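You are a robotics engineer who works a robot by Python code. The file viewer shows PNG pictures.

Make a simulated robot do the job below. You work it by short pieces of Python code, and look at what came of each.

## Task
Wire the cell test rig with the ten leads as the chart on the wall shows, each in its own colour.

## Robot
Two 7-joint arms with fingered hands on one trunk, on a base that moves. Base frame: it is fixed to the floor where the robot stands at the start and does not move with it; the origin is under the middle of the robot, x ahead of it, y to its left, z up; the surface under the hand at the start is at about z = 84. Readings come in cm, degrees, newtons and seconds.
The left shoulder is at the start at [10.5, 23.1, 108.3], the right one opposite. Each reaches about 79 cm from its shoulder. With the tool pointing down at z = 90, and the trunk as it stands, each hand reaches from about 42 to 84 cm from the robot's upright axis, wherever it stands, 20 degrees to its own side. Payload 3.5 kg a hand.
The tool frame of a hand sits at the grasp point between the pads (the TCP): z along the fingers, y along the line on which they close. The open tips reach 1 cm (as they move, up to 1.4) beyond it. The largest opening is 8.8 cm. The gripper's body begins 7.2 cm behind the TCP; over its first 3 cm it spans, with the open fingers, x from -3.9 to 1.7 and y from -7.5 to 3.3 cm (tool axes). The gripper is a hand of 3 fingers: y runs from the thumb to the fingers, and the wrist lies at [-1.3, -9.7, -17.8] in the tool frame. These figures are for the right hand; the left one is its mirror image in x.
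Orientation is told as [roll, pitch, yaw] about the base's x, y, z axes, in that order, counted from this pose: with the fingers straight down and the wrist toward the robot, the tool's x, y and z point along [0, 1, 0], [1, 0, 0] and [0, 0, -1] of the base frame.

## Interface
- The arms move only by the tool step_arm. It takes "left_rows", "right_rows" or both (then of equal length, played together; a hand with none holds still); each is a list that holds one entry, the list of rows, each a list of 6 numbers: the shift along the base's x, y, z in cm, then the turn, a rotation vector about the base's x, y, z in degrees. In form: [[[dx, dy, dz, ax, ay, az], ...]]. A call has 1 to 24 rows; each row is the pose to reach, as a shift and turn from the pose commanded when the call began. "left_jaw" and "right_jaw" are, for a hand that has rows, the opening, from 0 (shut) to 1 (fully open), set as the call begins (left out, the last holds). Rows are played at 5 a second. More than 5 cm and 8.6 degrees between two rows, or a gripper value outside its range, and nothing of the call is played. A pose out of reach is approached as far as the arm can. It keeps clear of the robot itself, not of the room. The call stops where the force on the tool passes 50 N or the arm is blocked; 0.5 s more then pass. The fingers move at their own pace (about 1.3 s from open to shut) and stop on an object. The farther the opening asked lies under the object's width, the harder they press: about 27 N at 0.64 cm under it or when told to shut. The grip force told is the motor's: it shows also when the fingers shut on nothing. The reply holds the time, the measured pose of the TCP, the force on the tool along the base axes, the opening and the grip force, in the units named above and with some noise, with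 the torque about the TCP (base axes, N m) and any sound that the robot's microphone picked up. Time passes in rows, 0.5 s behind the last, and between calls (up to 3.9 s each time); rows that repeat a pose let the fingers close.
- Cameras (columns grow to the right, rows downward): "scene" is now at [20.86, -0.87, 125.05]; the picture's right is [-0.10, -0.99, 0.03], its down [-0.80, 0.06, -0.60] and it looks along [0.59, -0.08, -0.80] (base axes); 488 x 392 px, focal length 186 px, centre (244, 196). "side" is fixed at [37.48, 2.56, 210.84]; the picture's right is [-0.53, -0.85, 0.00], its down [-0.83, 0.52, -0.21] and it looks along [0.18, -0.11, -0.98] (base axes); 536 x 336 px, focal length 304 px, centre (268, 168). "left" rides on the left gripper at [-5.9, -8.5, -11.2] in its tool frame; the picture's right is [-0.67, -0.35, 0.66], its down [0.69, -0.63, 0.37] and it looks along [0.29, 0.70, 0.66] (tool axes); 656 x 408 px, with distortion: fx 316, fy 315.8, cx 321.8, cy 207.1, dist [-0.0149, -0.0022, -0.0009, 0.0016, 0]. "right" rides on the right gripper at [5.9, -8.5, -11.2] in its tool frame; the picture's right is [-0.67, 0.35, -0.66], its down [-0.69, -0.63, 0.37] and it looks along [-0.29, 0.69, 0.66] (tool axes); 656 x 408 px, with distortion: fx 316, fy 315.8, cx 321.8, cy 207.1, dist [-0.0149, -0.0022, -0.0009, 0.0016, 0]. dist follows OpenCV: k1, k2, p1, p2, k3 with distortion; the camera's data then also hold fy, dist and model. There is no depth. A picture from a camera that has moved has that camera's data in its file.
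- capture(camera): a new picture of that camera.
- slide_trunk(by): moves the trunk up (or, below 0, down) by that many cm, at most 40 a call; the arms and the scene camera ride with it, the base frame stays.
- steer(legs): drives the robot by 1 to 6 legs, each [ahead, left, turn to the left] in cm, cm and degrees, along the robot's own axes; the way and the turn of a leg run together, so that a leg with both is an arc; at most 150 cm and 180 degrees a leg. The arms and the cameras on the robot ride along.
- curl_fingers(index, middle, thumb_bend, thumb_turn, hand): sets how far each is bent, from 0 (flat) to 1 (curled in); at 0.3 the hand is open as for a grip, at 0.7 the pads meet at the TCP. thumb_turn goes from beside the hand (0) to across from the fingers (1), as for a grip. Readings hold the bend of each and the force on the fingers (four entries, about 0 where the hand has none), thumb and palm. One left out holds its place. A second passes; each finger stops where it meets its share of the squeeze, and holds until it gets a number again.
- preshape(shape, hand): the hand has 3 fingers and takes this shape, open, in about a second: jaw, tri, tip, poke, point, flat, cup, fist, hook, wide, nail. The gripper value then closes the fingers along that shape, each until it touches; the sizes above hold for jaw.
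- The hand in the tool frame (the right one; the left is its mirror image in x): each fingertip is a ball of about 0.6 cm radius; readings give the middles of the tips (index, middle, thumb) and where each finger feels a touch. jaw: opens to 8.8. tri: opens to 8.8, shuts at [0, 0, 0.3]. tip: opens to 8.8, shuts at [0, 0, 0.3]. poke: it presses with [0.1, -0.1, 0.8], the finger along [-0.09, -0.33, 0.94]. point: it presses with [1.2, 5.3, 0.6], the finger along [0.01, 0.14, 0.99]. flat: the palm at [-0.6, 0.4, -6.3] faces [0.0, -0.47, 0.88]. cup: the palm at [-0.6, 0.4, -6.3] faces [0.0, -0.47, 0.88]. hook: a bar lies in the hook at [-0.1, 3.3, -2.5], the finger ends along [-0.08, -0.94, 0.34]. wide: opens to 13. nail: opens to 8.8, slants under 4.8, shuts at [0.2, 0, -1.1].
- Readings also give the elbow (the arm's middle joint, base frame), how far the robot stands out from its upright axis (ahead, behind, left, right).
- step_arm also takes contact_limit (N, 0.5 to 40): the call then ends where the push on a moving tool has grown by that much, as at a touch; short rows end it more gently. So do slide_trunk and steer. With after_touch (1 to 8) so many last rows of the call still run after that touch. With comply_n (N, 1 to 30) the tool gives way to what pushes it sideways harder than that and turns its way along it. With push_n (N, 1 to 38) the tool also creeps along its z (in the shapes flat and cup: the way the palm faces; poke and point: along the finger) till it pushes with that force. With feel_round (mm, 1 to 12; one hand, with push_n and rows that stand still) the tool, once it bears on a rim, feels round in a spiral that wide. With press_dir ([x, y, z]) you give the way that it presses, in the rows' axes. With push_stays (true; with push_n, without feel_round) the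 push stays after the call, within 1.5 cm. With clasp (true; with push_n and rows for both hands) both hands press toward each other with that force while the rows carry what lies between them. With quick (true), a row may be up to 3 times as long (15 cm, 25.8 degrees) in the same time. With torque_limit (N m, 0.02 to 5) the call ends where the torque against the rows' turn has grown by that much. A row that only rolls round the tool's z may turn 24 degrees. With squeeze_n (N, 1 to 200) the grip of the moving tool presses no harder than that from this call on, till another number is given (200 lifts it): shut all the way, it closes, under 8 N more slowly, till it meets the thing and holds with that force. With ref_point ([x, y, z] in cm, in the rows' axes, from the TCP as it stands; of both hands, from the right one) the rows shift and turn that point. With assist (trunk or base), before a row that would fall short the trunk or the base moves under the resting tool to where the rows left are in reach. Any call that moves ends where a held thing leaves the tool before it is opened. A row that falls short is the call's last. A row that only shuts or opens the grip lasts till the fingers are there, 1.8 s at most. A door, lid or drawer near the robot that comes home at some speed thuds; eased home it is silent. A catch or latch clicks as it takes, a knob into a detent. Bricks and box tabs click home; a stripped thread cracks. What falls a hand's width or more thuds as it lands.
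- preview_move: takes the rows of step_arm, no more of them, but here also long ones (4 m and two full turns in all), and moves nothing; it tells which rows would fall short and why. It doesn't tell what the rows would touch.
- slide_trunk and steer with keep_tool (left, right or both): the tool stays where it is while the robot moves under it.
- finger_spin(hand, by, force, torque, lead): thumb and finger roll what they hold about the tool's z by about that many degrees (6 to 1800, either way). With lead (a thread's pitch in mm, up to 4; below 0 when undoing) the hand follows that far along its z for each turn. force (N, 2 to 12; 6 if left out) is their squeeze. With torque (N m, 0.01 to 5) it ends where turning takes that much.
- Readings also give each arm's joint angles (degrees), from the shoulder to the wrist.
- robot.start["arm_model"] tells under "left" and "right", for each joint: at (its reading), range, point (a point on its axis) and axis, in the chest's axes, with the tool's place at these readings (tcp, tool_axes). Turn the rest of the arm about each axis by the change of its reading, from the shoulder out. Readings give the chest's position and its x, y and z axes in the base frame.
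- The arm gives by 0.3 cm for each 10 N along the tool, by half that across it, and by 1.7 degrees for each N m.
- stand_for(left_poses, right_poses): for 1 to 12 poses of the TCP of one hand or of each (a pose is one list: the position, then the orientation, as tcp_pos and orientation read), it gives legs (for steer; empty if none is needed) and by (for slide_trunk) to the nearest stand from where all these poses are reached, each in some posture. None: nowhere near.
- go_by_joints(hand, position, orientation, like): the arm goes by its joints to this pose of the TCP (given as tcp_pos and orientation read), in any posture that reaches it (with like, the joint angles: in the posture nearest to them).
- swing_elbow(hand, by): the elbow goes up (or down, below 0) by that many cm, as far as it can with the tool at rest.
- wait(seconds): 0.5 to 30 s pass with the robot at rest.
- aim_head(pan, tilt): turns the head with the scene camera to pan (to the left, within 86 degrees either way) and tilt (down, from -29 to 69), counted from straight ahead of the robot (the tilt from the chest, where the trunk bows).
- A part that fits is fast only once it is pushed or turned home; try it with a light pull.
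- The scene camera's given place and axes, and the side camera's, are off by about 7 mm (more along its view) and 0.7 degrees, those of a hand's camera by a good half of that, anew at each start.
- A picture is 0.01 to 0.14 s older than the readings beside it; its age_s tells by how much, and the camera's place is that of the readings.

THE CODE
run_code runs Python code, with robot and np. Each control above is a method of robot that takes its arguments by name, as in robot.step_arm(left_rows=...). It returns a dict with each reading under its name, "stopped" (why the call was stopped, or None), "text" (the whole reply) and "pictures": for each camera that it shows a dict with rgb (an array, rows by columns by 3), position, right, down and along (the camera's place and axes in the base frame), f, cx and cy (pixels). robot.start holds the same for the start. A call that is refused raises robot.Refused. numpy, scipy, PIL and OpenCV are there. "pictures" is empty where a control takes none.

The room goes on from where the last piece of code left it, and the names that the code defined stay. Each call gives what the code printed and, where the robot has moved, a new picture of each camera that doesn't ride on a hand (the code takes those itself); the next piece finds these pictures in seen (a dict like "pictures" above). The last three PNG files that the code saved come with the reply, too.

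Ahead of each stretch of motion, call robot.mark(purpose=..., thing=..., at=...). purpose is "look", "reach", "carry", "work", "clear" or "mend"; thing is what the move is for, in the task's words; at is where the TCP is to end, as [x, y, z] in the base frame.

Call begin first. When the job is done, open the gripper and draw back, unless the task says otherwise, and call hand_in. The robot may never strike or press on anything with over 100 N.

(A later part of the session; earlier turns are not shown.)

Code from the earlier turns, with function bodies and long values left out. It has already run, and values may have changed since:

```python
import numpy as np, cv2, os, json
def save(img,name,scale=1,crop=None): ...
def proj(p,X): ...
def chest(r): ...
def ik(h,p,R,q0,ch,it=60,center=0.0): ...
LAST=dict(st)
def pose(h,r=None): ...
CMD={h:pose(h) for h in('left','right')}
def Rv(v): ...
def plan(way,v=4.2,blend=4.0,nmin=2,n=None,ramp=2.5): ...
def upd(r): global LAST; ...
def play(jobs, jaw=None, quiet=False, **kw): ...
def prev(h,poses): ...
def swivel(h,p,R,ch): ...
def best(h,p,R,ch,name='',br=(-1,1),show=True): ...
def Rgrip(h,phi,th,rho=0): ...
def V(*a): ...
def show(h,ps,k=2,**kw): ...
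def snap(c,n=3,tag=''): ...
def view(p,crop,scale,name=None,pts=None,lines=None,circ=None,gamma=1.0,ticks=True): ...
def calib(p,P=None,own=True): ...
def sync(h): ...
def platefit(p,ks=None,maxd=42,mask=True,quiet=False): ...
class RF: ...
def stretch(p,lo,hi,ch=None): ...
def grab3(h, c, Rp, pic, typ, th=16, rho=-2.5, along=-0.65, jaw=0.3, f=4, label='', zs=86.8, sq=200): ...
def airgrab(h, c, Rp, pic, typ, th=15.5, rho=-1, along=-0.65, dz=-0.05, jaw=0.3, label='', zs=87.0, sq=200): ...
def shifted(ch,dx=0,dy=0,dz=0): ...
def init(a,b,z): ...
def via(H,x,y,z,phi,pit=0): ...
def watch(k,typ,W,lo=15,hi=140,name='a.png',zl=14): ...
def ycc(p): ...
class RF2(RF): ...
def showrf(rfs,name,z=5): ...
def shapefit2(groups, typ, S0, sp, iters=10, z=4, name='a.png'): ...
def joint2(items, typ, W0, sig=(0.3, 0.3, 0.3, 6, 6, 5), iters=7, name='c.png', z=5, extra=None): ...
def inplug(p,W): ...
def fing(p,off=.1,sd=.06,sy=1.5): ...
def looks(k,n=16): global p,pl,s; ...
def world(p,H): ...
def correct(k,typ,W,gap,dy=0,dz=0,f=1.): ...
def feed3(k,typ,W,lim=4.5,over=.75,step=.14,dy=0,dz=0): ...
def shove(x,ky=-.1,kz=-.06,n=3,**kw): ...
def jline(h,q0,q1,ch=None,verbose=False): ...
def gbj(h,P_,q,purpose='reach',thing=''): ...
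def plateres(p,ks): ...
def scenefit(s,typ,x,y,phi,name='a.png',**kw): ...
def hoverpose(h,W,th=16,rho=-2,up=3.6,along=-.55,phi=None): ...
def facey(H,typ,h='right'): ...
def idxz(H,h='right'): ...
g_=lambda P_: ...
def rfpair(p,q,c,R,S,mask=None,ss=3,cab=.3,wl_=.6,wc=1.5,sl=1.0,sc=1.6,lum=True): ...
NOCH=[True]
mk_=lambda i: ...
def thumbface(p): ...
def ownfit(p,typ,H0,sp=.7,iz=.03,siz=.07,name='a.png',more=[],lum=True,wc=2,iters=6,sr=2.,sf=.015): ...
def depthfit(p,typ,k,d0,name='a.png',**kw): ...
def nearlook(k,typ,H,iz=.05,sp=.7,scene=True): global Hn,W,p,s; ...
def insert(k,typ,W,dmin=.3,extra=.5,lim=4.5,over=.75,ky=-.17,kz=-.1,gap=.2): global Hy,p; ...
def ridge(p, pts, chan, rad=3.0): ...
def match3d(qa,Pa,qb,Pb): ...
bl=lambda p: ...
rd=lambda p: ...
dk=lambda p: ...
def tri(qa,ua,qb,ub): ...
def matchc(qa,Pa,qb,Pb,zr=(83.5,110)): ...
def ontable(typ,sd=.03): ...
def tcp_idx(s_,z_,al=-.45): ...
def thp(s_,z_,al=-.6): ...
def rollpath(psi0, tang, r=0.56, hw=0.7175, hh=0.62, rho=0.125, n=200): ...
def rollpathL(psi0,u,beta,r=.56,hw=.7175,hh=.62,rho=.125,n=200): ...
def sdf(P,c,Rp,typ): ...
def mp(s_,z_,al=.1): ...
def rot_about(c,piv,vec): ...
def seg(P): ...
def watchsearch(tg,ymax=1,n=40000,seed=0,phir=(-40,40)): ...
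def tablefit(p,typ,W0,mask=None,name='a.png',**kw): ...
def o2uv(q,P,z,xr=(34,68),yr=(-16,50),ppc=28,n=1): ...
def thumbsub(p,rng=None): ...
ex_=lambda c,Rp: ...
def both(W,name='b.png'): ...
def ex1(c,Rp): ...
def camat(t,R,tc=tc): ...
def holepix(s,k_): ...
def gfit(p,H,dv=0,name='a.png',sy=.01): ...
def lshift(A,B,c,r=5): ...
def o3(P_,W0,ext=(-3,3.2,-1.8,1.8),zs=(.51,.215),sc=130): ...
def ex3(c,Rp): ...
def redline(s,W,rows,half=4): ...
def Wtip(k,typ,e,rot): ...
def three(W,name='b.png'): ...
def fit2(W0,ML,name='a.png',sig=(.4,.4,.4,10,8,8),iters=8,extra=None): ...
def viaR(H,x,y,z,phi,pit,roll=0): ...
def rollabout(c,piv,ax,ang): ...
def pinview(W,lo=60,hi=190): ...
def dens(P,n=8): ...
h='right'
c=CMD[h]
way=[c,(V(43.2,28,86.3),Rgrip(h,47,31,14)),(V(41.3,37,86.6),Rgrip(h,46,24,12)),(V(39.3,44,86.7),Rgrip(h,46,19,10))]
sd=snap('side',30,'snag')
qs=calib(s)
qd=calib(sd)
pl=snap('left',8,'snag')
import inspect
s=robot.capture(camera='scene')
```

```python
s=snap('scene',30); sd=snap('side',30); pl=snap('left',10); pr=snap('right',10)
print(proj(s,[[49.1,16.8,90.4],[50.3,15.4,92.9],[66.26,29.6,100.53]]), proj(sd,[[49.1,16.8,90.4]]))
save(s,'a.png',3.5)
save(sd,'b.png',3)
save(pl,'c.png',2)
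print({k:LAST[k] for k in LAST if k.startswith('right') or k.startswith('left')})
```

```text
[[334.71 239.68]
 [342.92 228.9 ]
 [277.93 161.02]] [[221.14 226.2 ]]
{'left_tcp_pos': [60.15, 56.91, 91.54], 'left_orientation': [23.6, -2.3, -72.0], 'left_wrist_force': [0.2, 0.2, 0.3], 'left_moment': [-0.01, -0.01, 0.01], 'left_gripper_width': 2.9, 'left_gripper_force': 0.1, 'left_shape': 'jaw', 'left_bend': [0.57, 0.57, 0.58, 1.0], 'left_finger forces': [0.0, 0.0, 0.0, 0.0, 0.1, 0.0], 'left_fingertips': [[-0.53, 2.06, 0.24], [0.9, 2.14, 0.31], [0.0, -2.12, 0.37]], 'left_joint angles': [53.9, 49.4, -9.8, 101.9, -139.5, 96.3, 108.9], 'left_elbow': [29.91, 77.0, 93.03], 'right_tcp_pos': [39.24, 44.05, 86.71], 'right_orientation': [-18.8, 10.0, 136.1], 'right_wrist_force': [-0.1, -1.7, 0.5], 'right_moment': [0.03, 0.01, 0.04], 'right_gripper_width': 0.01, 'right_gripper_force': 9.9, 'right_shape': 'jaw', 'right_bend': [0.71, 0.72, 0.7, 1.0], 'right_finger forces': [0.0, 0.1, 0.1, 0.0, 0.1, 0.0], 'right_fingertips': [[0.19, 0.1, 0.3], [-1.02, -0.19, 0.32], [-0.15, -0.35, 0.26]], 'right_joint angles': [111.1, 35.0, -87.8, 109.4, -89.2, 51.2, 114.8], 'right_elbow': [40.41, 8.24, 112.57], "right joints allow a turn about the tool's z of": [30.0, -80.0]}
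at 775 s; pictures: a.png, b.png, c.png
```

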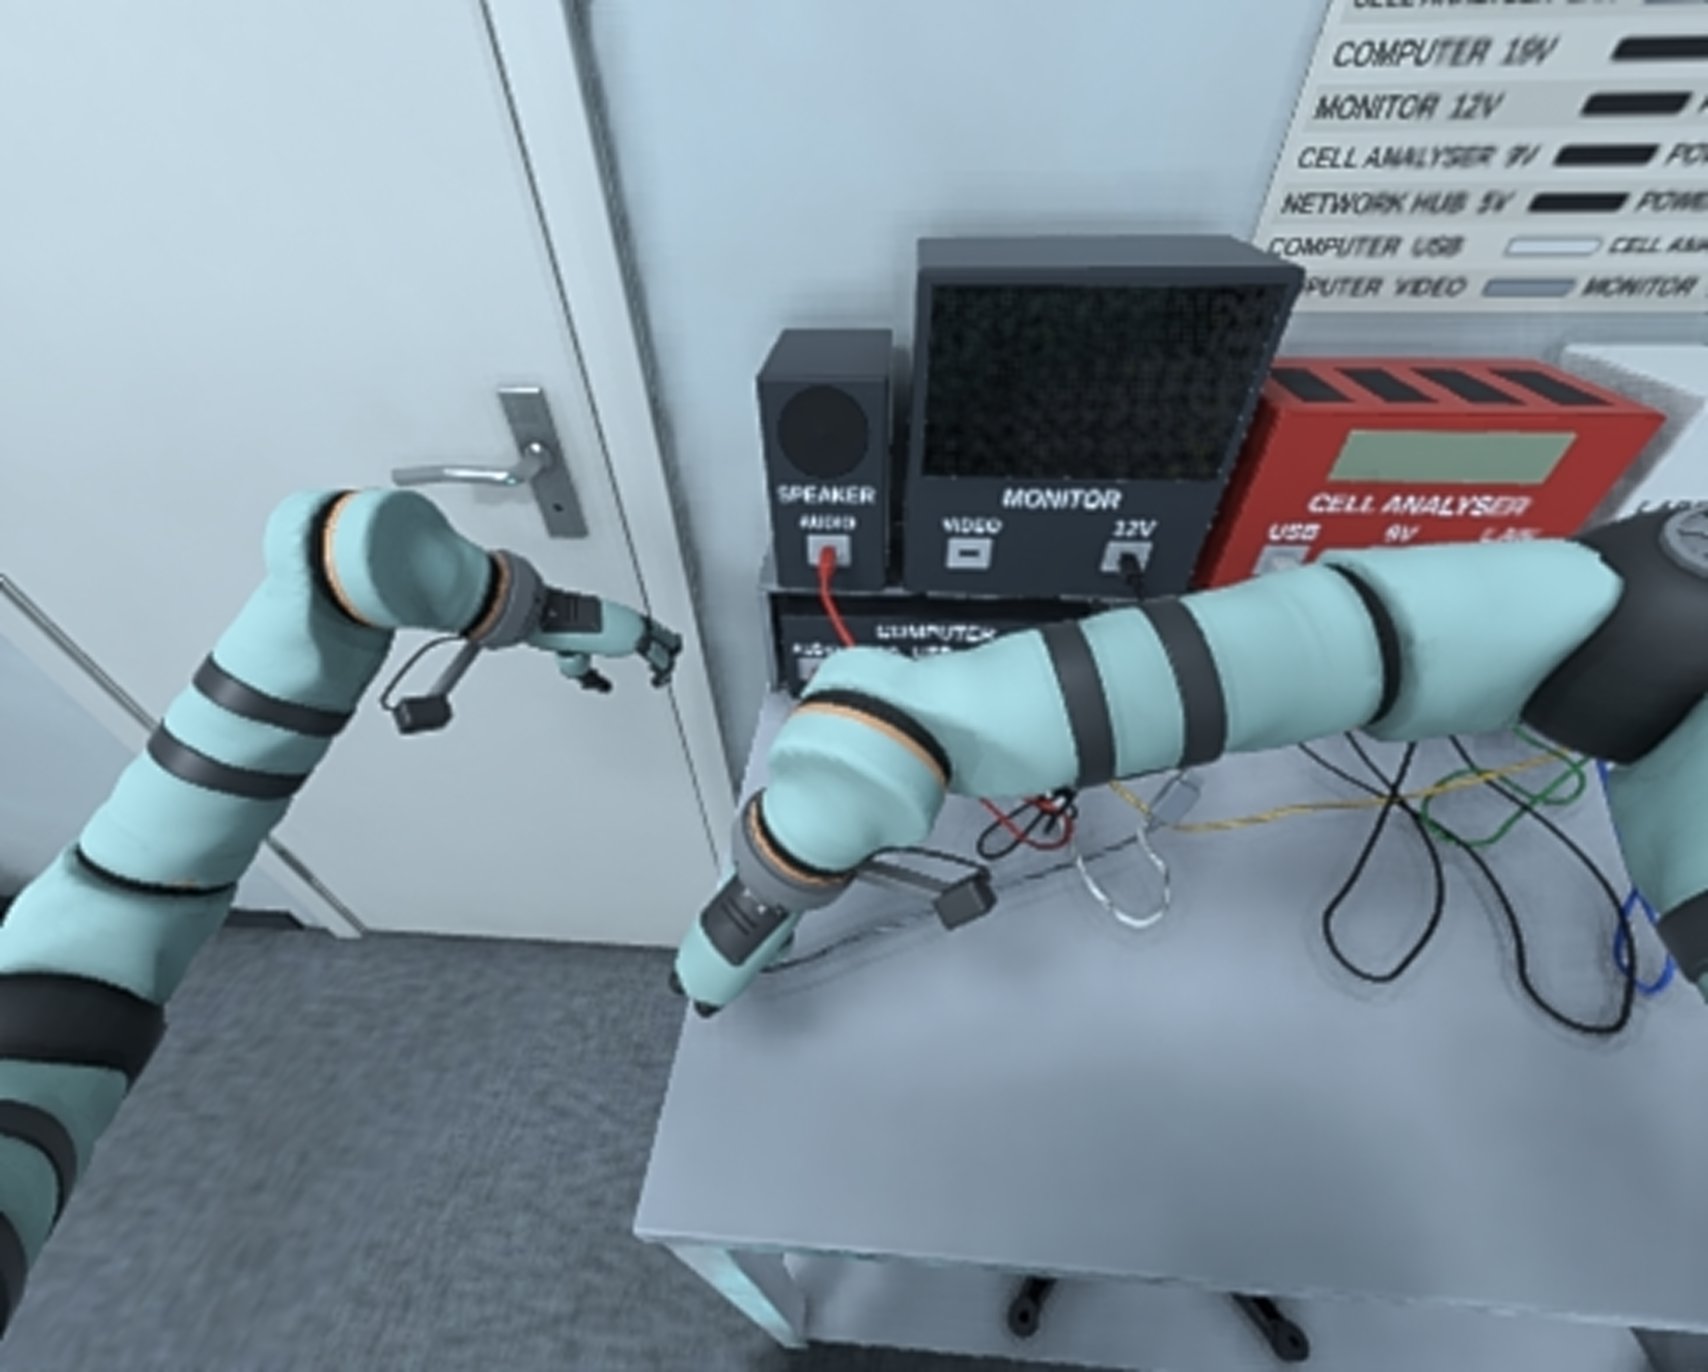

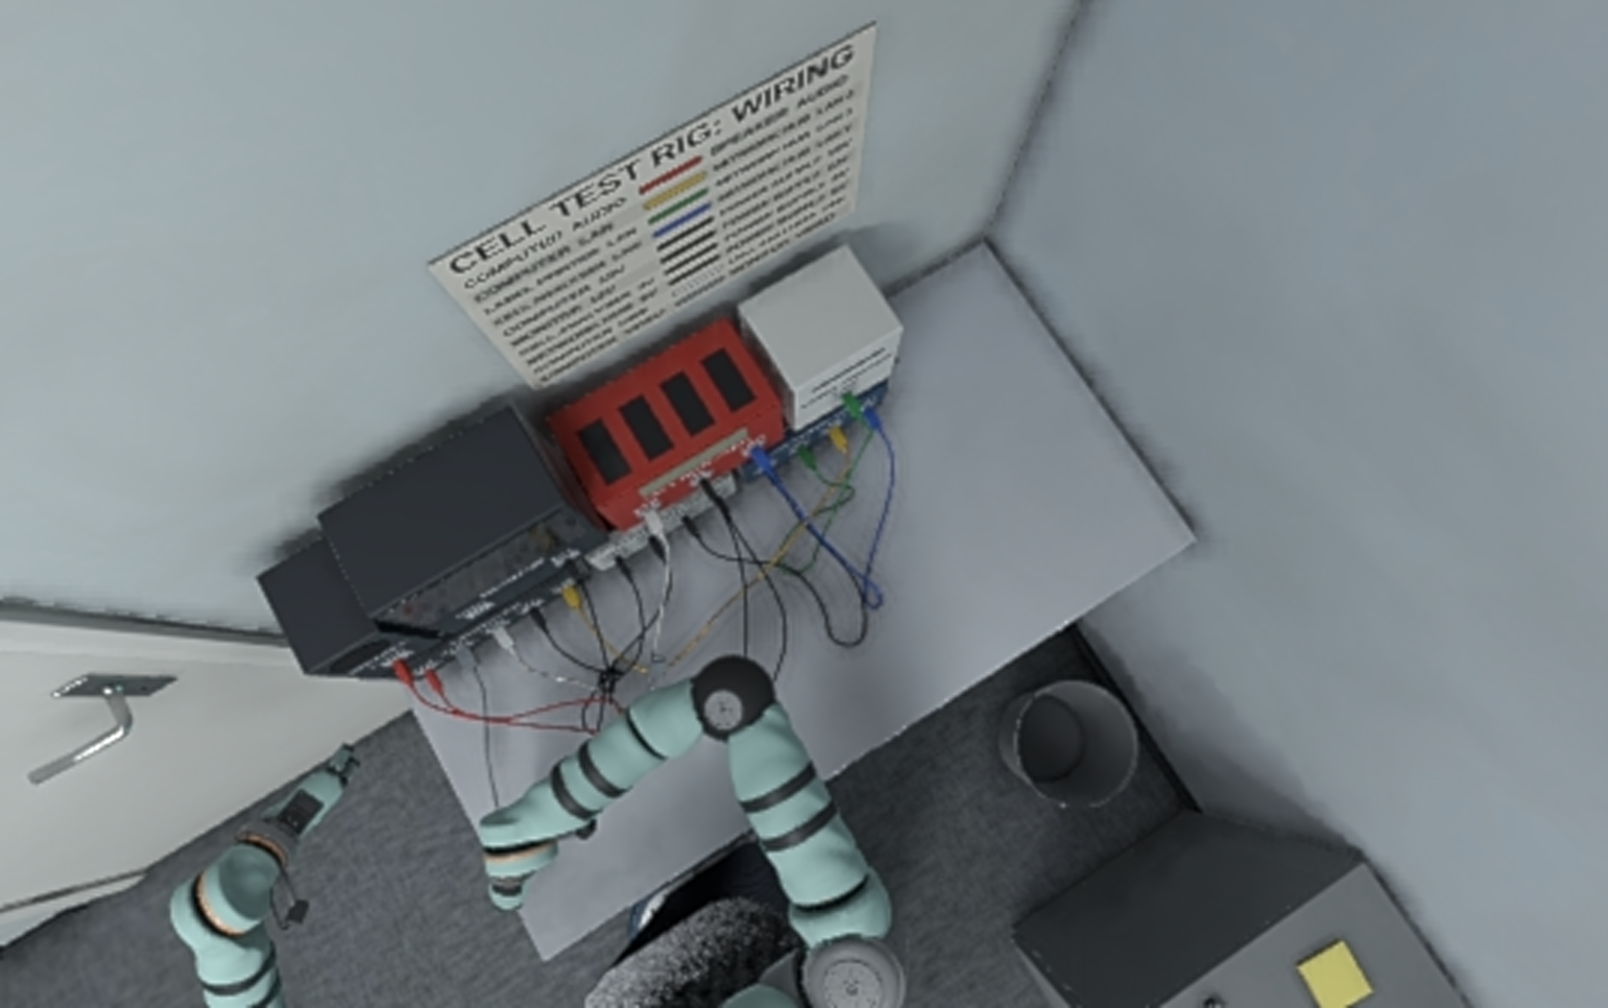

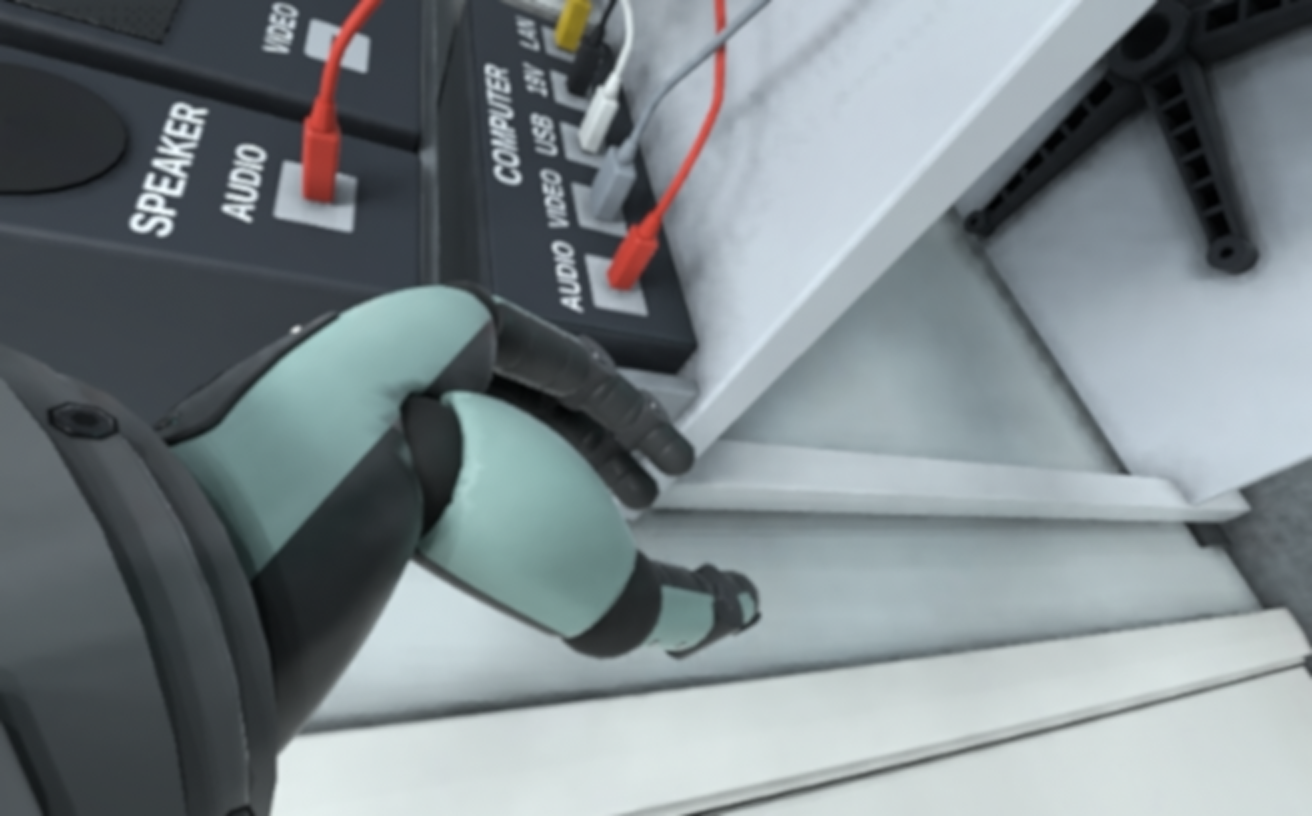

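```python
view(s,(270,205,390,280),14,'a.png',gamma=1.2)
view(sd,(175,180,275,255),14,'b.png',gamma=.8)
save(pr,'c.png',2)
```

```text
at 775 s; pictures: a.png, b.png, c.png
```

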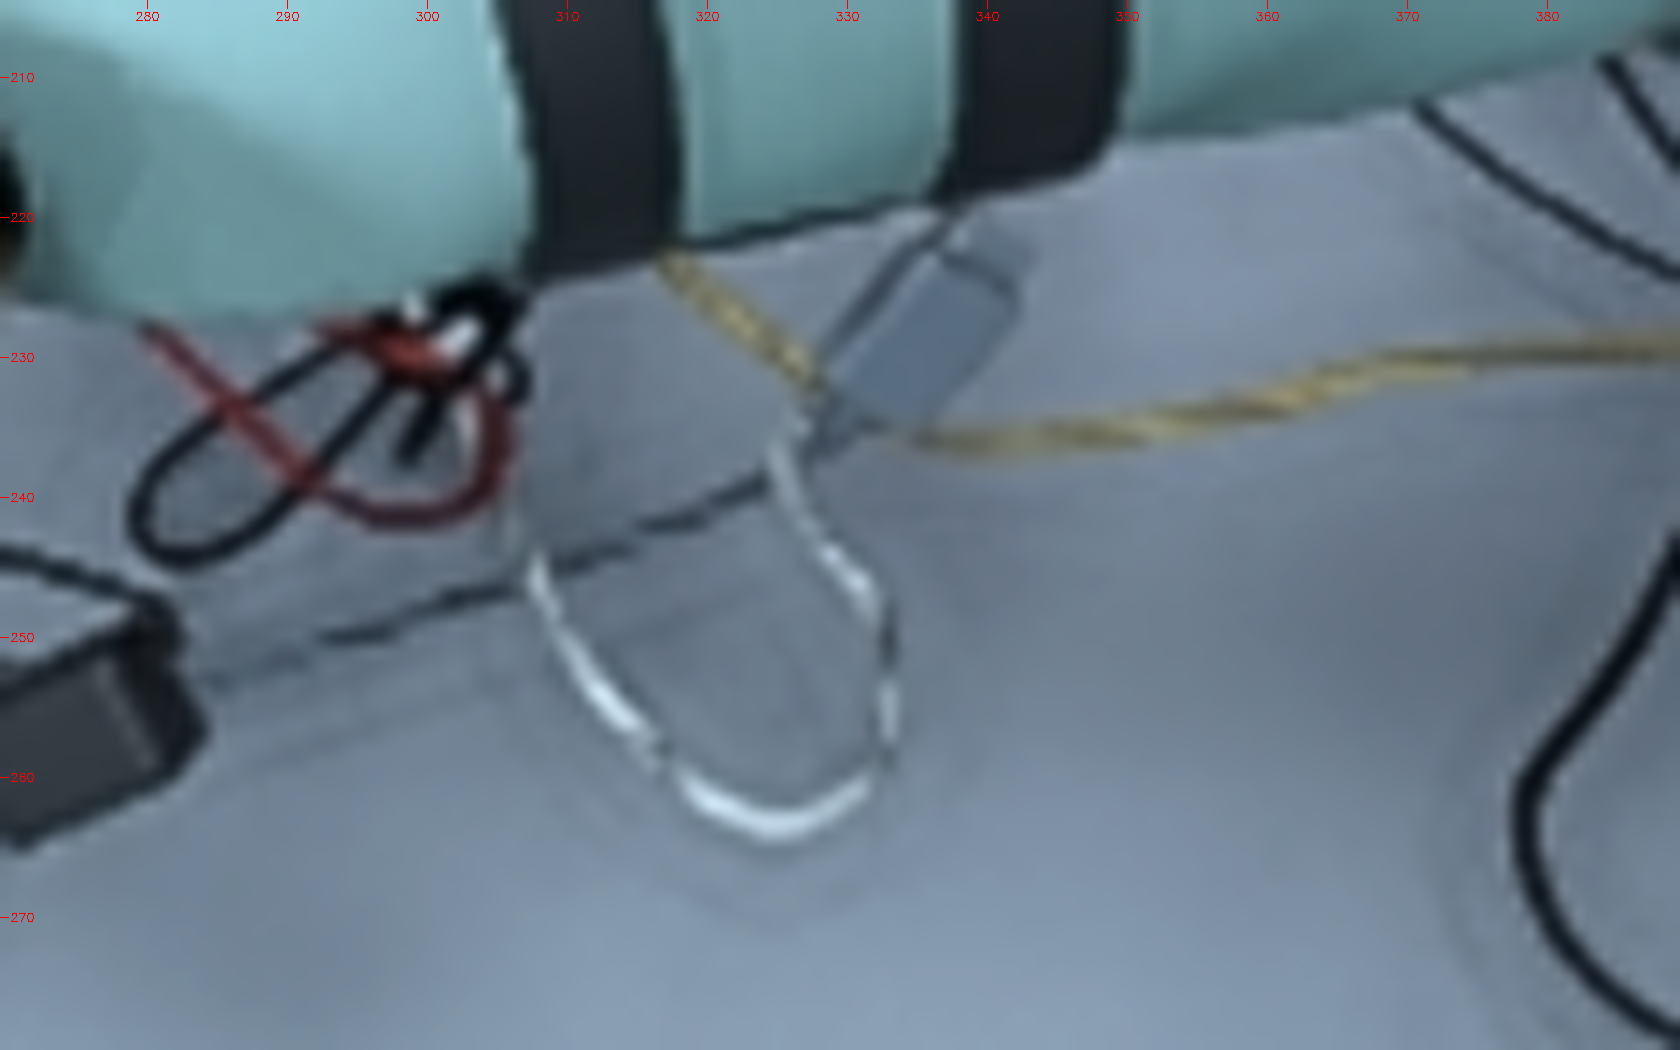

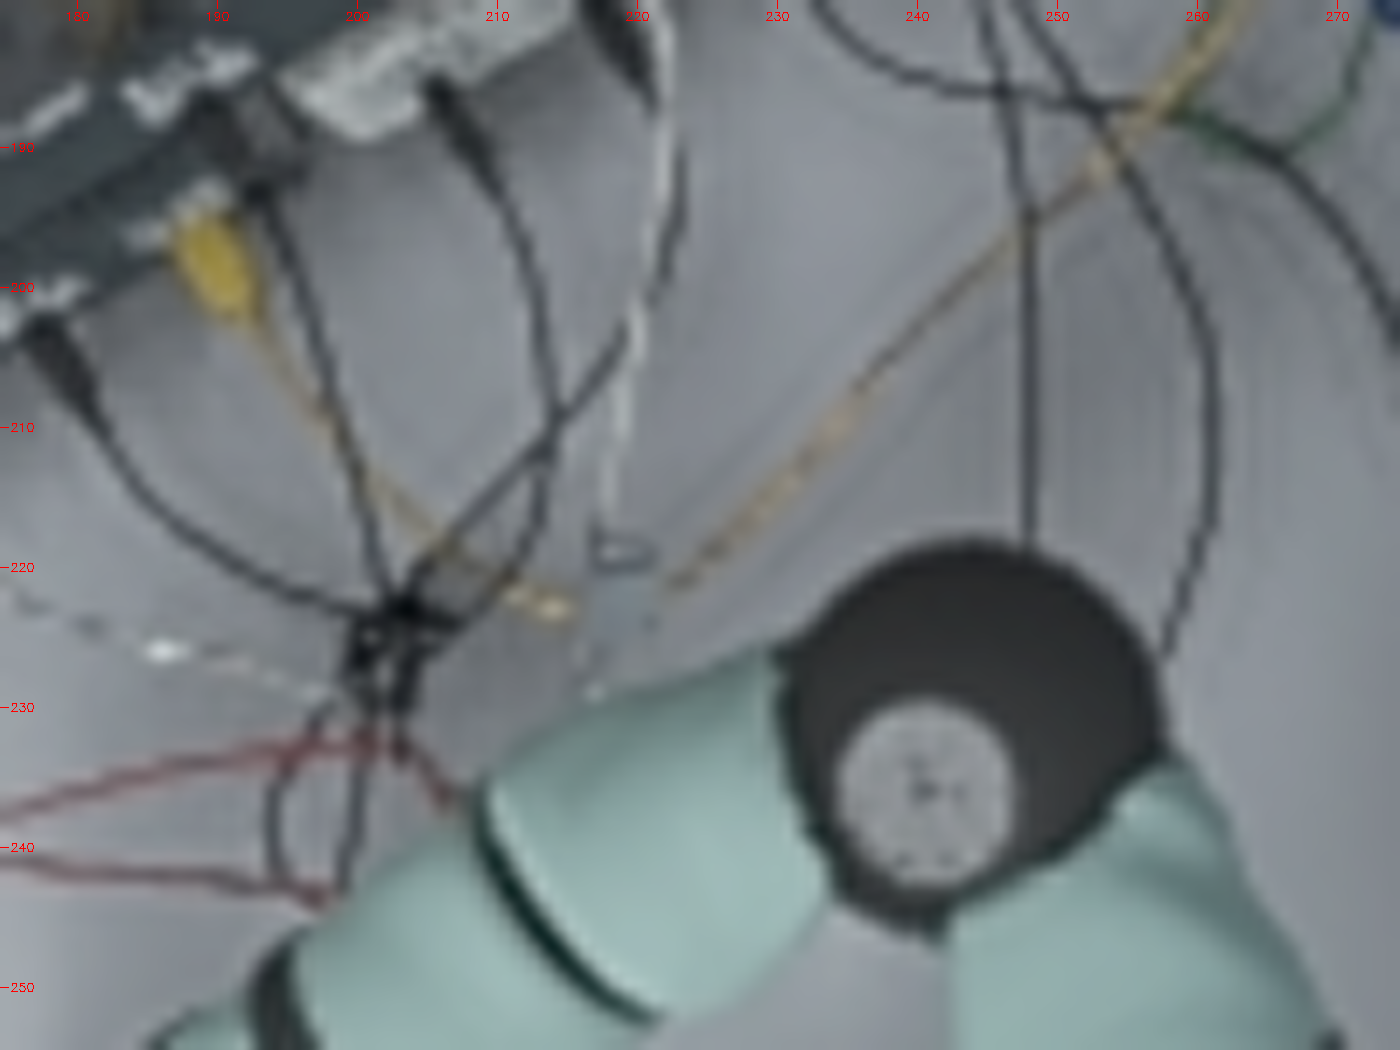

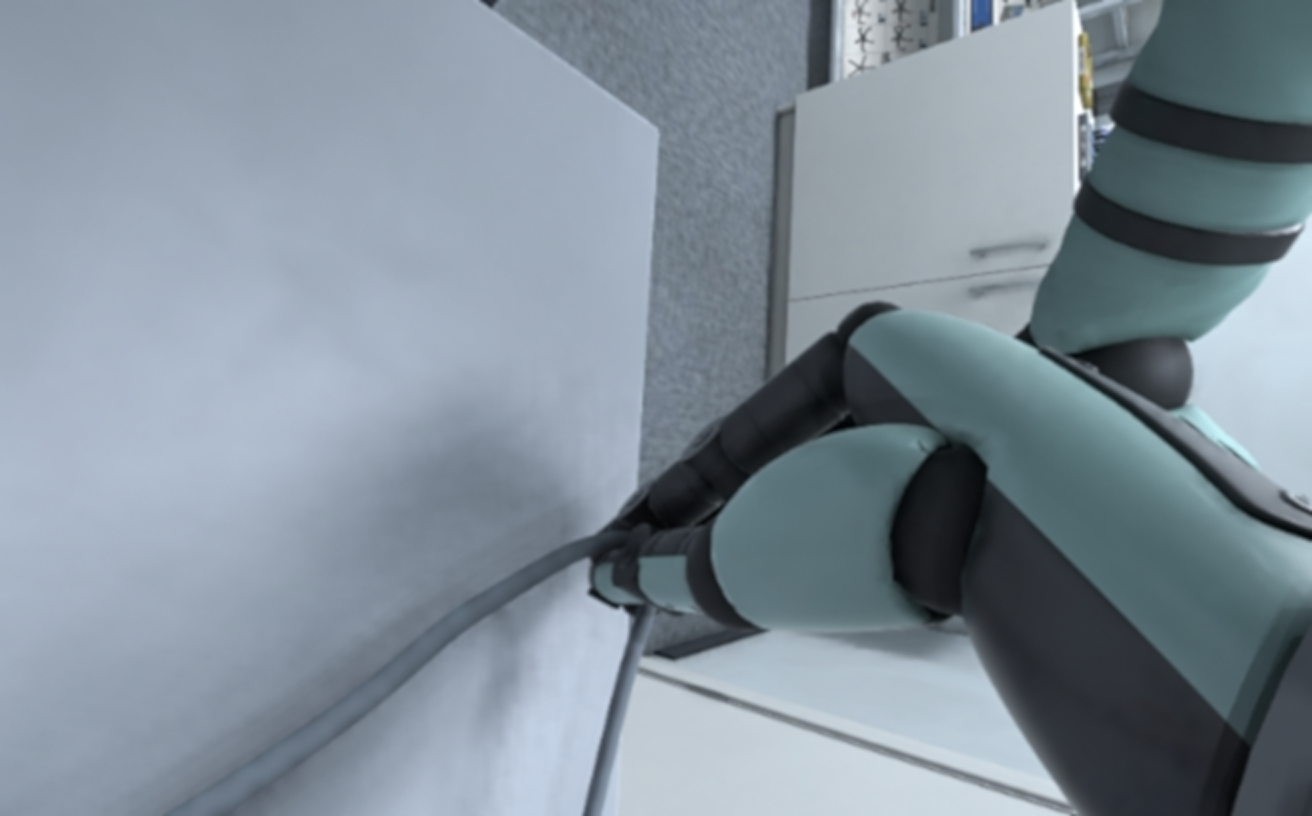

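```python
typ='hdmi'; k='monV'; NOCH[0]=True; h='right'
sync(h)
robot.mark(purpose='mend',thing='grey lead: ease the snagged cord',at=[41.3,39.6,86.4])
ps=plan([CMD[h],(V(41.3,39.6,86.4),Rgrip(h,44,18,8))],v=1.2,ramp=2)
r=play({h:ps})
s=snap('scene',20); sd=snap('side',20); pr=snap('right',6)
view(s,(250,195,400,295),11,'a.png',gamma=1.2)
view(sd,(150,180,275,275),11,'b.png',gamma=.8)
save(pr,'c.png',2)
```

```text
right tcp [41.15, 39.49, 86.54] [-17.7, 8.1, 134.0] F [-0.3, 0.8, -0.4] M [0.0, 0.03, 0.0] w 0.01 g 10.4 ff [0.0, 0.0, 0.0, 0.0, 0.0, 0.0]
   q [107.4, 43.4, -87.2, 111.5, -85.7, 52.6, 108.0] elbow [39.74, 3.78, 111.93] tips [[0.19, 0.1, 0.3], [-1.02, -0.19, 0.32], [-0.15, -0.35, 0.26]]
   stopped: None | clock: 777.2 | right joints allow a turn about the tool's z of: [60.0, -120.0]
at 777 s; pictures: scene, side, a.png, b.png, c.png
```

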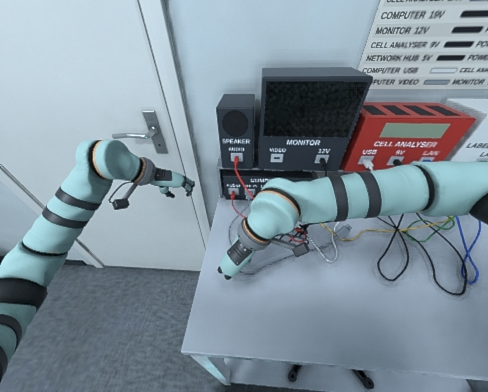

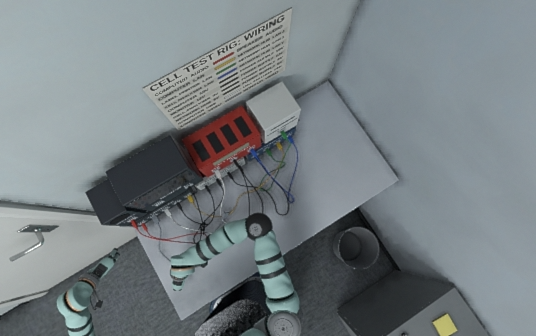

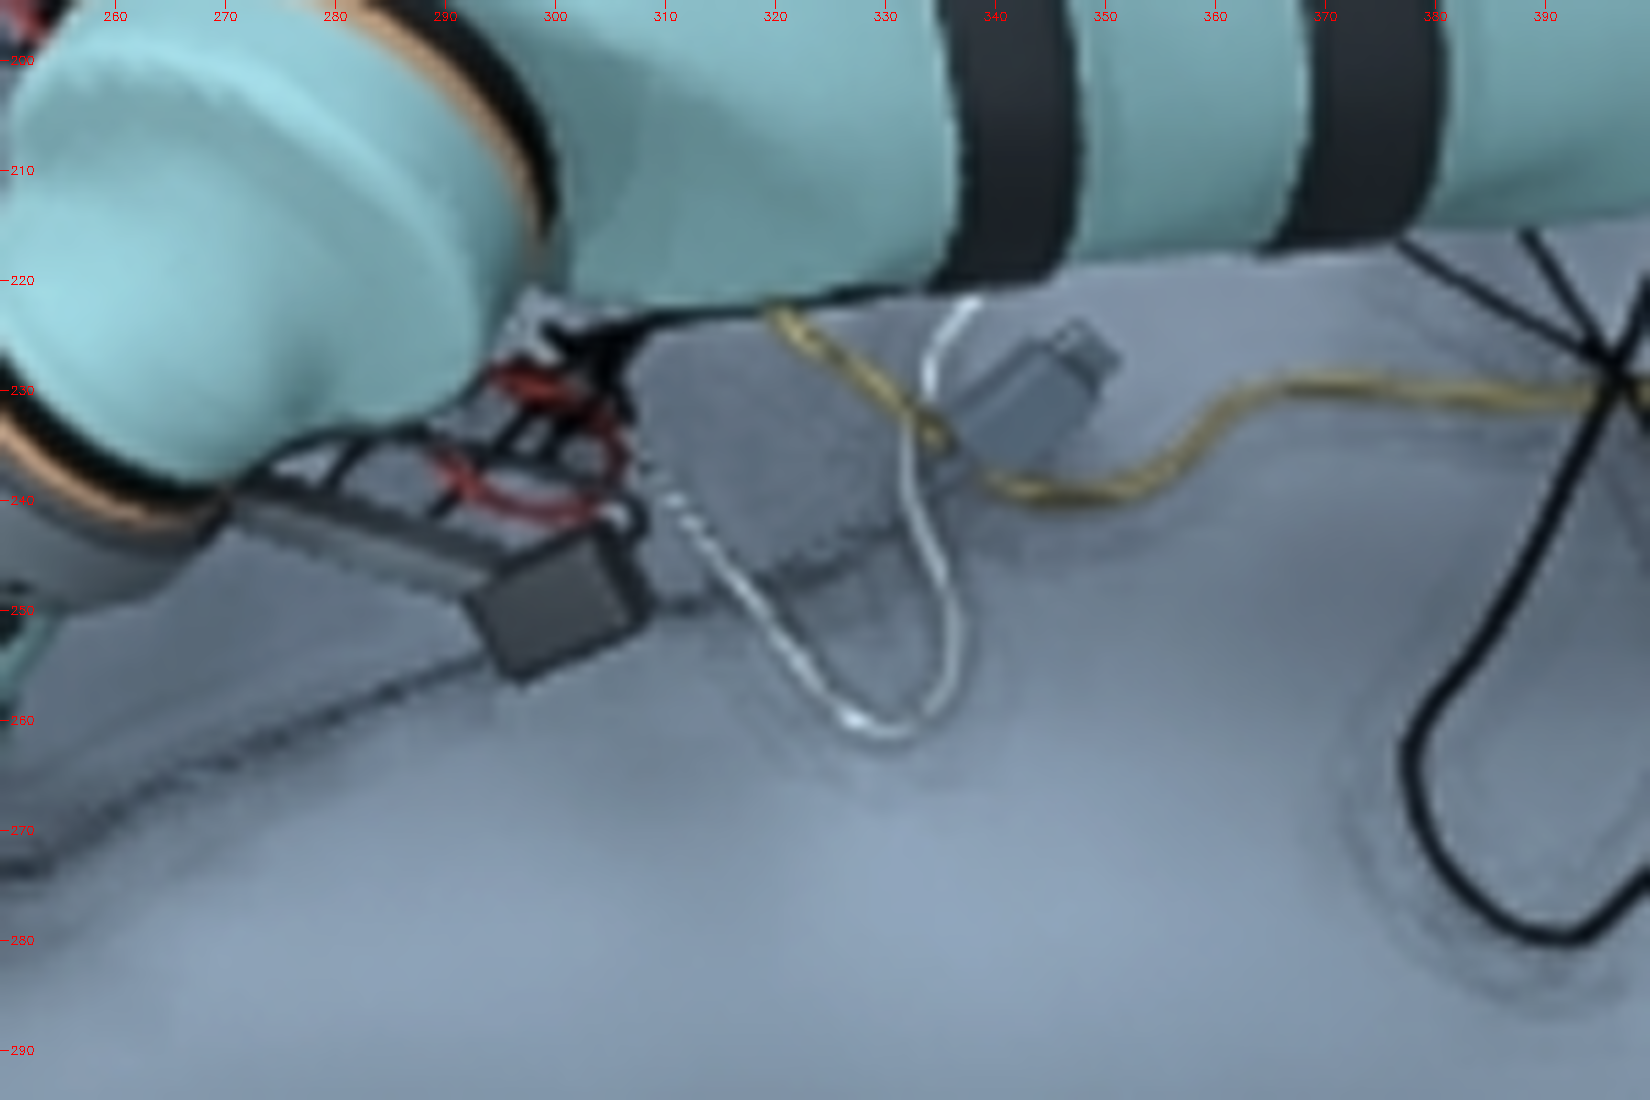

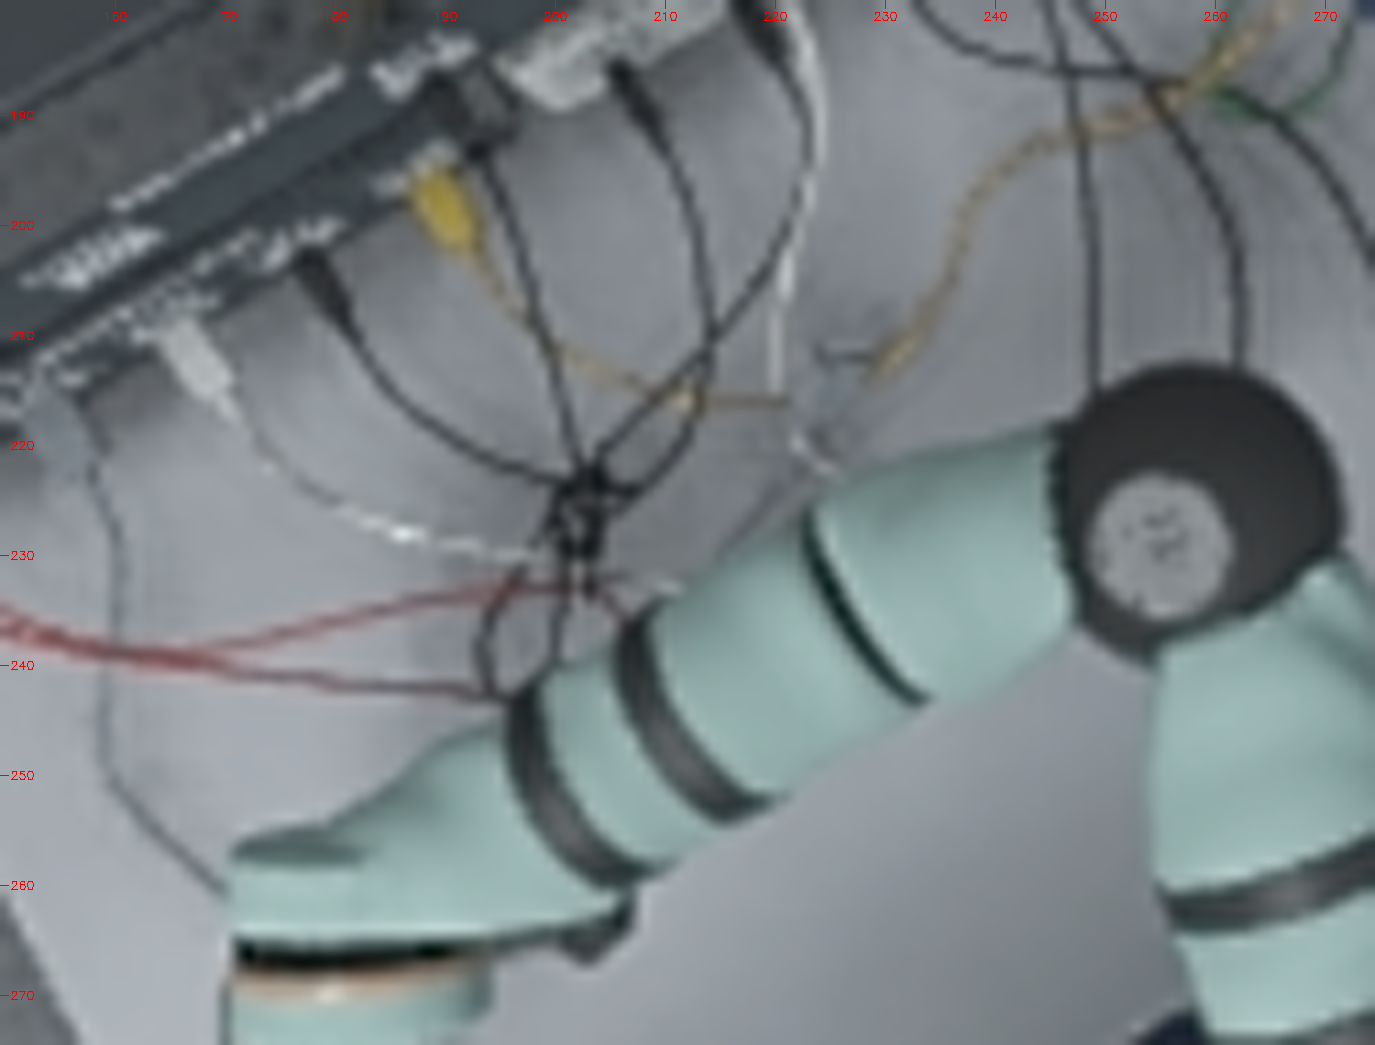

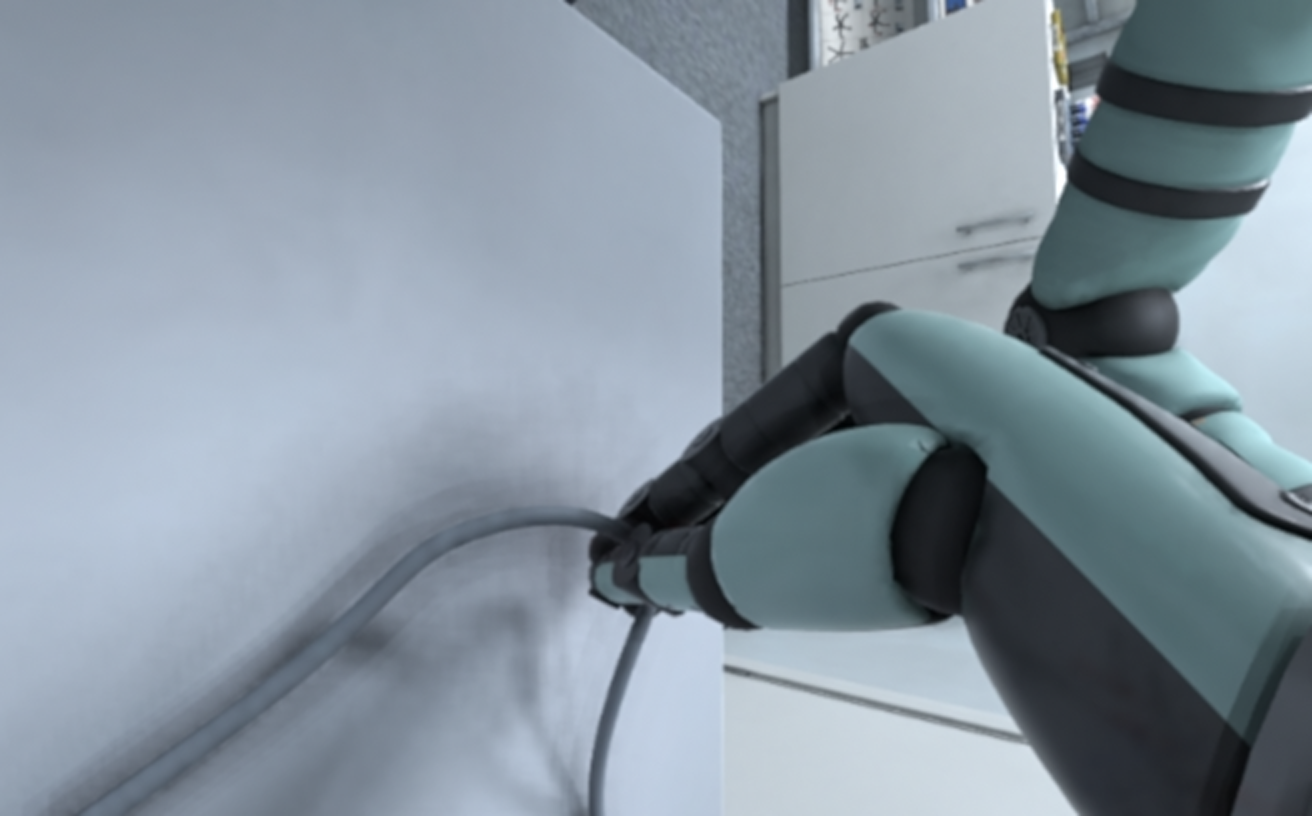

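```python
try: platefit(s,maxd=90,mask=False,quiet=True)
except Exception as e: print('nofit',e)
qs=calib(s); qd=calib(sd) if 'side' in str(sd.get('cam')) else sd
print('front',tri(qs,(346.3,228.3),qd,(226.3,211.9)))
print('rear',tri(qs,(337.3,235.3),qd,(224.7,218.0)))
print('yellow x white',tri(qs,(332.2,232.3),qd,(220,216.2)))
h='right'
wp=(V(46,5,95),Rgrip(h,10,15,0))
ps=plan([CMD[h],(V(41,39.3,93.5),Rgrip(h,44,18,8)),(V(41,22,97),Rgrip(h,25,16,4)),wp],blend=5)
show(h,ps,3)
q=camat(*wp,tc=calib(pr)) if False else None
```

```text
front (array([52.2, 11.7, 88.9]), np.float64(0.04))
rear (array([50.8, 13.7, 87.5]), np.float64(0.47))
yellow x white (array([52.2, 14.8, 87.2]), np.float64(0.18))
[41.3 39.6 87.2] [106.  43. -85. 110. -87.  55. 107.] 0.0 el [ 40.   3. 111.] wr [ 43.  31. 106.]
[41.  34.7 94.4] [107.  55. -76. 117. -83.  64. 108.] 0.0 el [ 37.  -2. 114.] wr [ 43.  26. 113.]
[41.1 23.1 96.7] [100.  79. -68. 126. -77.  68. 105.] 0.0 el [ 29. -12. 114.] wr [ 41.  14. 115.]
[44.  11.7 95.8] [ 87.  96. -64. 120. -68.  71.  87.] 0.0 el [ 21. -17. 114.] wr [ 43.   2. 114.]
[46.  5. 95.] [ 79. 101. -61. 111. -64.  74.  76.] 0.0 el [ 18. -17. 114.] wr [ 44.  -5. 113.]
13 rows; max step 4.01 4.43 4.43
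at 777 s; pictures: none, as the robot has not moved
```

```python
ch=chest(LAST)
for phi,th in [(-55,15),(-55,28),(-55,40),(-45,30),(-35,30)]:
    best('right',V(51.2,13.2,88),Rgrip('right',phi,th,-2),ch,'phi %d th %d'%(phi,th))
for th in (15,28): best('right',V(64,29.6,100.8),Rgrip('right',0,th,-2),ch,'monV th %d'%th)
for phi,th in [(-55,15),(-55,35)]:
    best('left',V(51.2,13.2,88),Rgrip('left',phi,th,-2),ch,'phi %d th %d'%(phi,th))
wp=(V(49.5,15.5,94),Rgrip(h,-52,32,-2))
ps=plan([CMD[h],(V(41,39.3,93.5),Rgrip(h,44,18,8)),(V(43,25,98),Rgrip(h,0,22,4)),wp],blend=5)
show(h,ps,2)
```

```text
phi -55 th 15 r | m16 [48, 60, -22, 128, 80, -99, 49] el[26, -12, 94] J7 49..82 | m15 [133, 78, -130, 129, -145, 43, -128] el[28, -10, 121] J7 -171..168
phi -55 th 28 r | m11 [50, 59, -29, 133, 70, -108, 54] el[27, -11, 94] J7 53..95 | m3 [118, 78, -113, 134, -161, 68, -138] el[29, -10, 118] J7 -160..-112
phi -55 th 40 r | m8 [53, 57, -37, 136, 60, -116, 57] el[28, -10, 94] J7 57..105 | m1 [53, 57, -37, 136, 163, 116, 160] el[28, -10, 94] J7 159..159
phi -45 th 30 r | m11 [45, 59, -24, 133, 69, -99, 38] el[26, -12, 93] J7 37..86 | m5 [86, 83, -76, 135, -159, 69, -163] el[27, -14, 110] J7 -165..-135
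phi -35 th 30 r | m12 [44, 65, -23, 132, 72, -84, 23] el[24, -14, 95] J7 23..74 | m10 [100, 87, -95, 134, -153, 50, -161] el[26, -14, 114] J7 -169..170
monV th 15 r | m51 [88, 31, -24, 68, 113, -107, -15] el[40, 6, 103] J7 -80..-6 | m65 [105, 47, -66, 69, -88, 76, 107] el[39, 1, 112] J7 17..106
monV th 28 r | m60 [85, 39, -32, 82, 104, -90, -20] el[39, 2, 102] J7 -103..-16 | m56 [95, 49, -52, 83, -108, 72, 114] el[38, -1, 108] J7 17..116
phi -55 th 15 l | none | none
phi -55 th 35 l | m32 [95, 11, -62, 59, 132, -70, -82] el[40, 51, 102] J7 -140..-68 | m38 [109, 15, -90, 60, -46, 54, 51] el[40, 51, 109] J7 5..59
[41.2 39.5 89.8] [107.  44. -81. 111. -86.  59. 106.] 0.0 el [ 40.   3. 112.] wr [ 43.  31. 108.]
[41.5 35.8 94.6] [109.  54. -76. 118. -88.  61. 118.] 0.0 el [ 37.  -1. 114.] wr [ 42.  27. 113.]
[42.2 30.6 96.2] [105.  66. -71. 127. -96.  61. 135.] 0.0 el [ 34.  -7. 114.] wr [ 40.  22. 114.]
[43.  25.5 97.8] [  96.   74.  -59.  133. -106.   68.  147.] 0.0 el [ 31. -11. 112.] wr [ 38.  17. 115.]
[44.8 22.3 96.9] [  76.   69.  -37.  136. -130.   89.  154.] 0.0 el [ 31. -11. 105.] wr [ 36.  16. 114.]
[46.8 19.5 95.7] [  68.   64.  -31.  138. -152.  104.  157.] 0.0 el [ 31. -11. 101.] wr [ 36.  15. 112.]
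[48.7 16.6 94.5] [  71.   68.  -40.  138. -163.  106.  171.] 0.6 el [ 30. -12. 103.] wr [ 36.  16. 110.]
[49.5 15.5 94. ] [  72.   69.  -43.  138. -163.  109.  171.] 4.5 el [ 30. -12. 104.] wr [ 36.  16. 109.]
16 rows; max step 4.02 7.99 7.99
at 777 s; pictures: none, as the robot has not moved
```

```python
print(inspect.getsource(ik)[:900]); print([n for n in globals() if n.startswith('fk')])
Wg=(V(51.5,12.7,88.2),Rv([0,0,-55])@Rv([0,-25,0]))
pre=(V(48.3,14.5,95.5),Rgrip('right',-55,36,-2))
b_=best('right',*pre,ch,'pre')
for x in [x for x in swivel('right',*pre,ch) if x[1][5]<0 and x[0]>0][::3]: print(round(x[0]),x[1].round(),x[2].round())
```

```text
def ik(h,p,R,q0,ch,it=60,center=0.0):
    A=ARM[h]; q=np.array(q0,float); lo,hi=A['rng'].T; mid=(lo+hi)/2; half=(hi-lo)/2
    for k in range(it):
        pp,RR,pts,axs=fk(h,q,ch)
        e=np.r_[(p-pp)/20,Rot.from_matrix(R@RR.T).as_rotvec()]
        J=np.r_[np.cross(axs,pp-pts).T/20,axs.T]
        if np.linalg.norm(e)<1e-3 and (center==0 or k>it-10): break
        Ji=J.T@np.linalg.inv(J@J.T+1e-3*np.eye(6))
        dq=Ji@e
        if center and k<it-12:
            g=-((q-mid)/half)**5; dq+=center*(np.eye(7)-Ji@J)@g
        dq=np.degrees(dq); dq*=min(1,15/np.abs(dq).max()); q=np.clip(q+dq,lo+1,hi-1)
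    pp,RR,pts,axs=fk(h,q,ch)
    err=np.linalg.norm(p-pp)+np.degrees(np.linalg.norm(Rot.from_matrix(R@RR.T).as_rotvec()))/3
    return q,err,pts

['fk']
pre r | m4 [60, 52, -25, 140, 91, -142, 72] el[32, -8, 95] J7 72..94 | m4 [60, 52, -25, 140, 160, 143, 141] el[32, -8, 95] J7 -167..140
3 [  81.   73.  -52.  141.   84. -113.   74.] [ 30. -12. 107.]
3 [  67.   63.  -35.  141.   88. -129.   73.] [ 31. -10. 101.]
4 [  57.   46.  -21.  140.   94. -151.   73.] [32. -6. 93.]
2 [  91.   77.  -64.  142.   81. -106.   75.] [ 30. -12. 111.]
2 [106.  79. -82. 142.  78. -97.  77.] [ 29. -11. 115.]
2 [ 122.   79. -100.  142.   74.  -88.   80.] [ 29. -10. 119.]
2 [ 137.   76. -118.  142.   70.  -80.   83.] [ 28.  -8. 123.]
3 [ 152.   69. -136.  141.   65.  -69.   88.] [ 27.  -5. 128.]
at 777 s; pictures: none, as the robot has not moved
```

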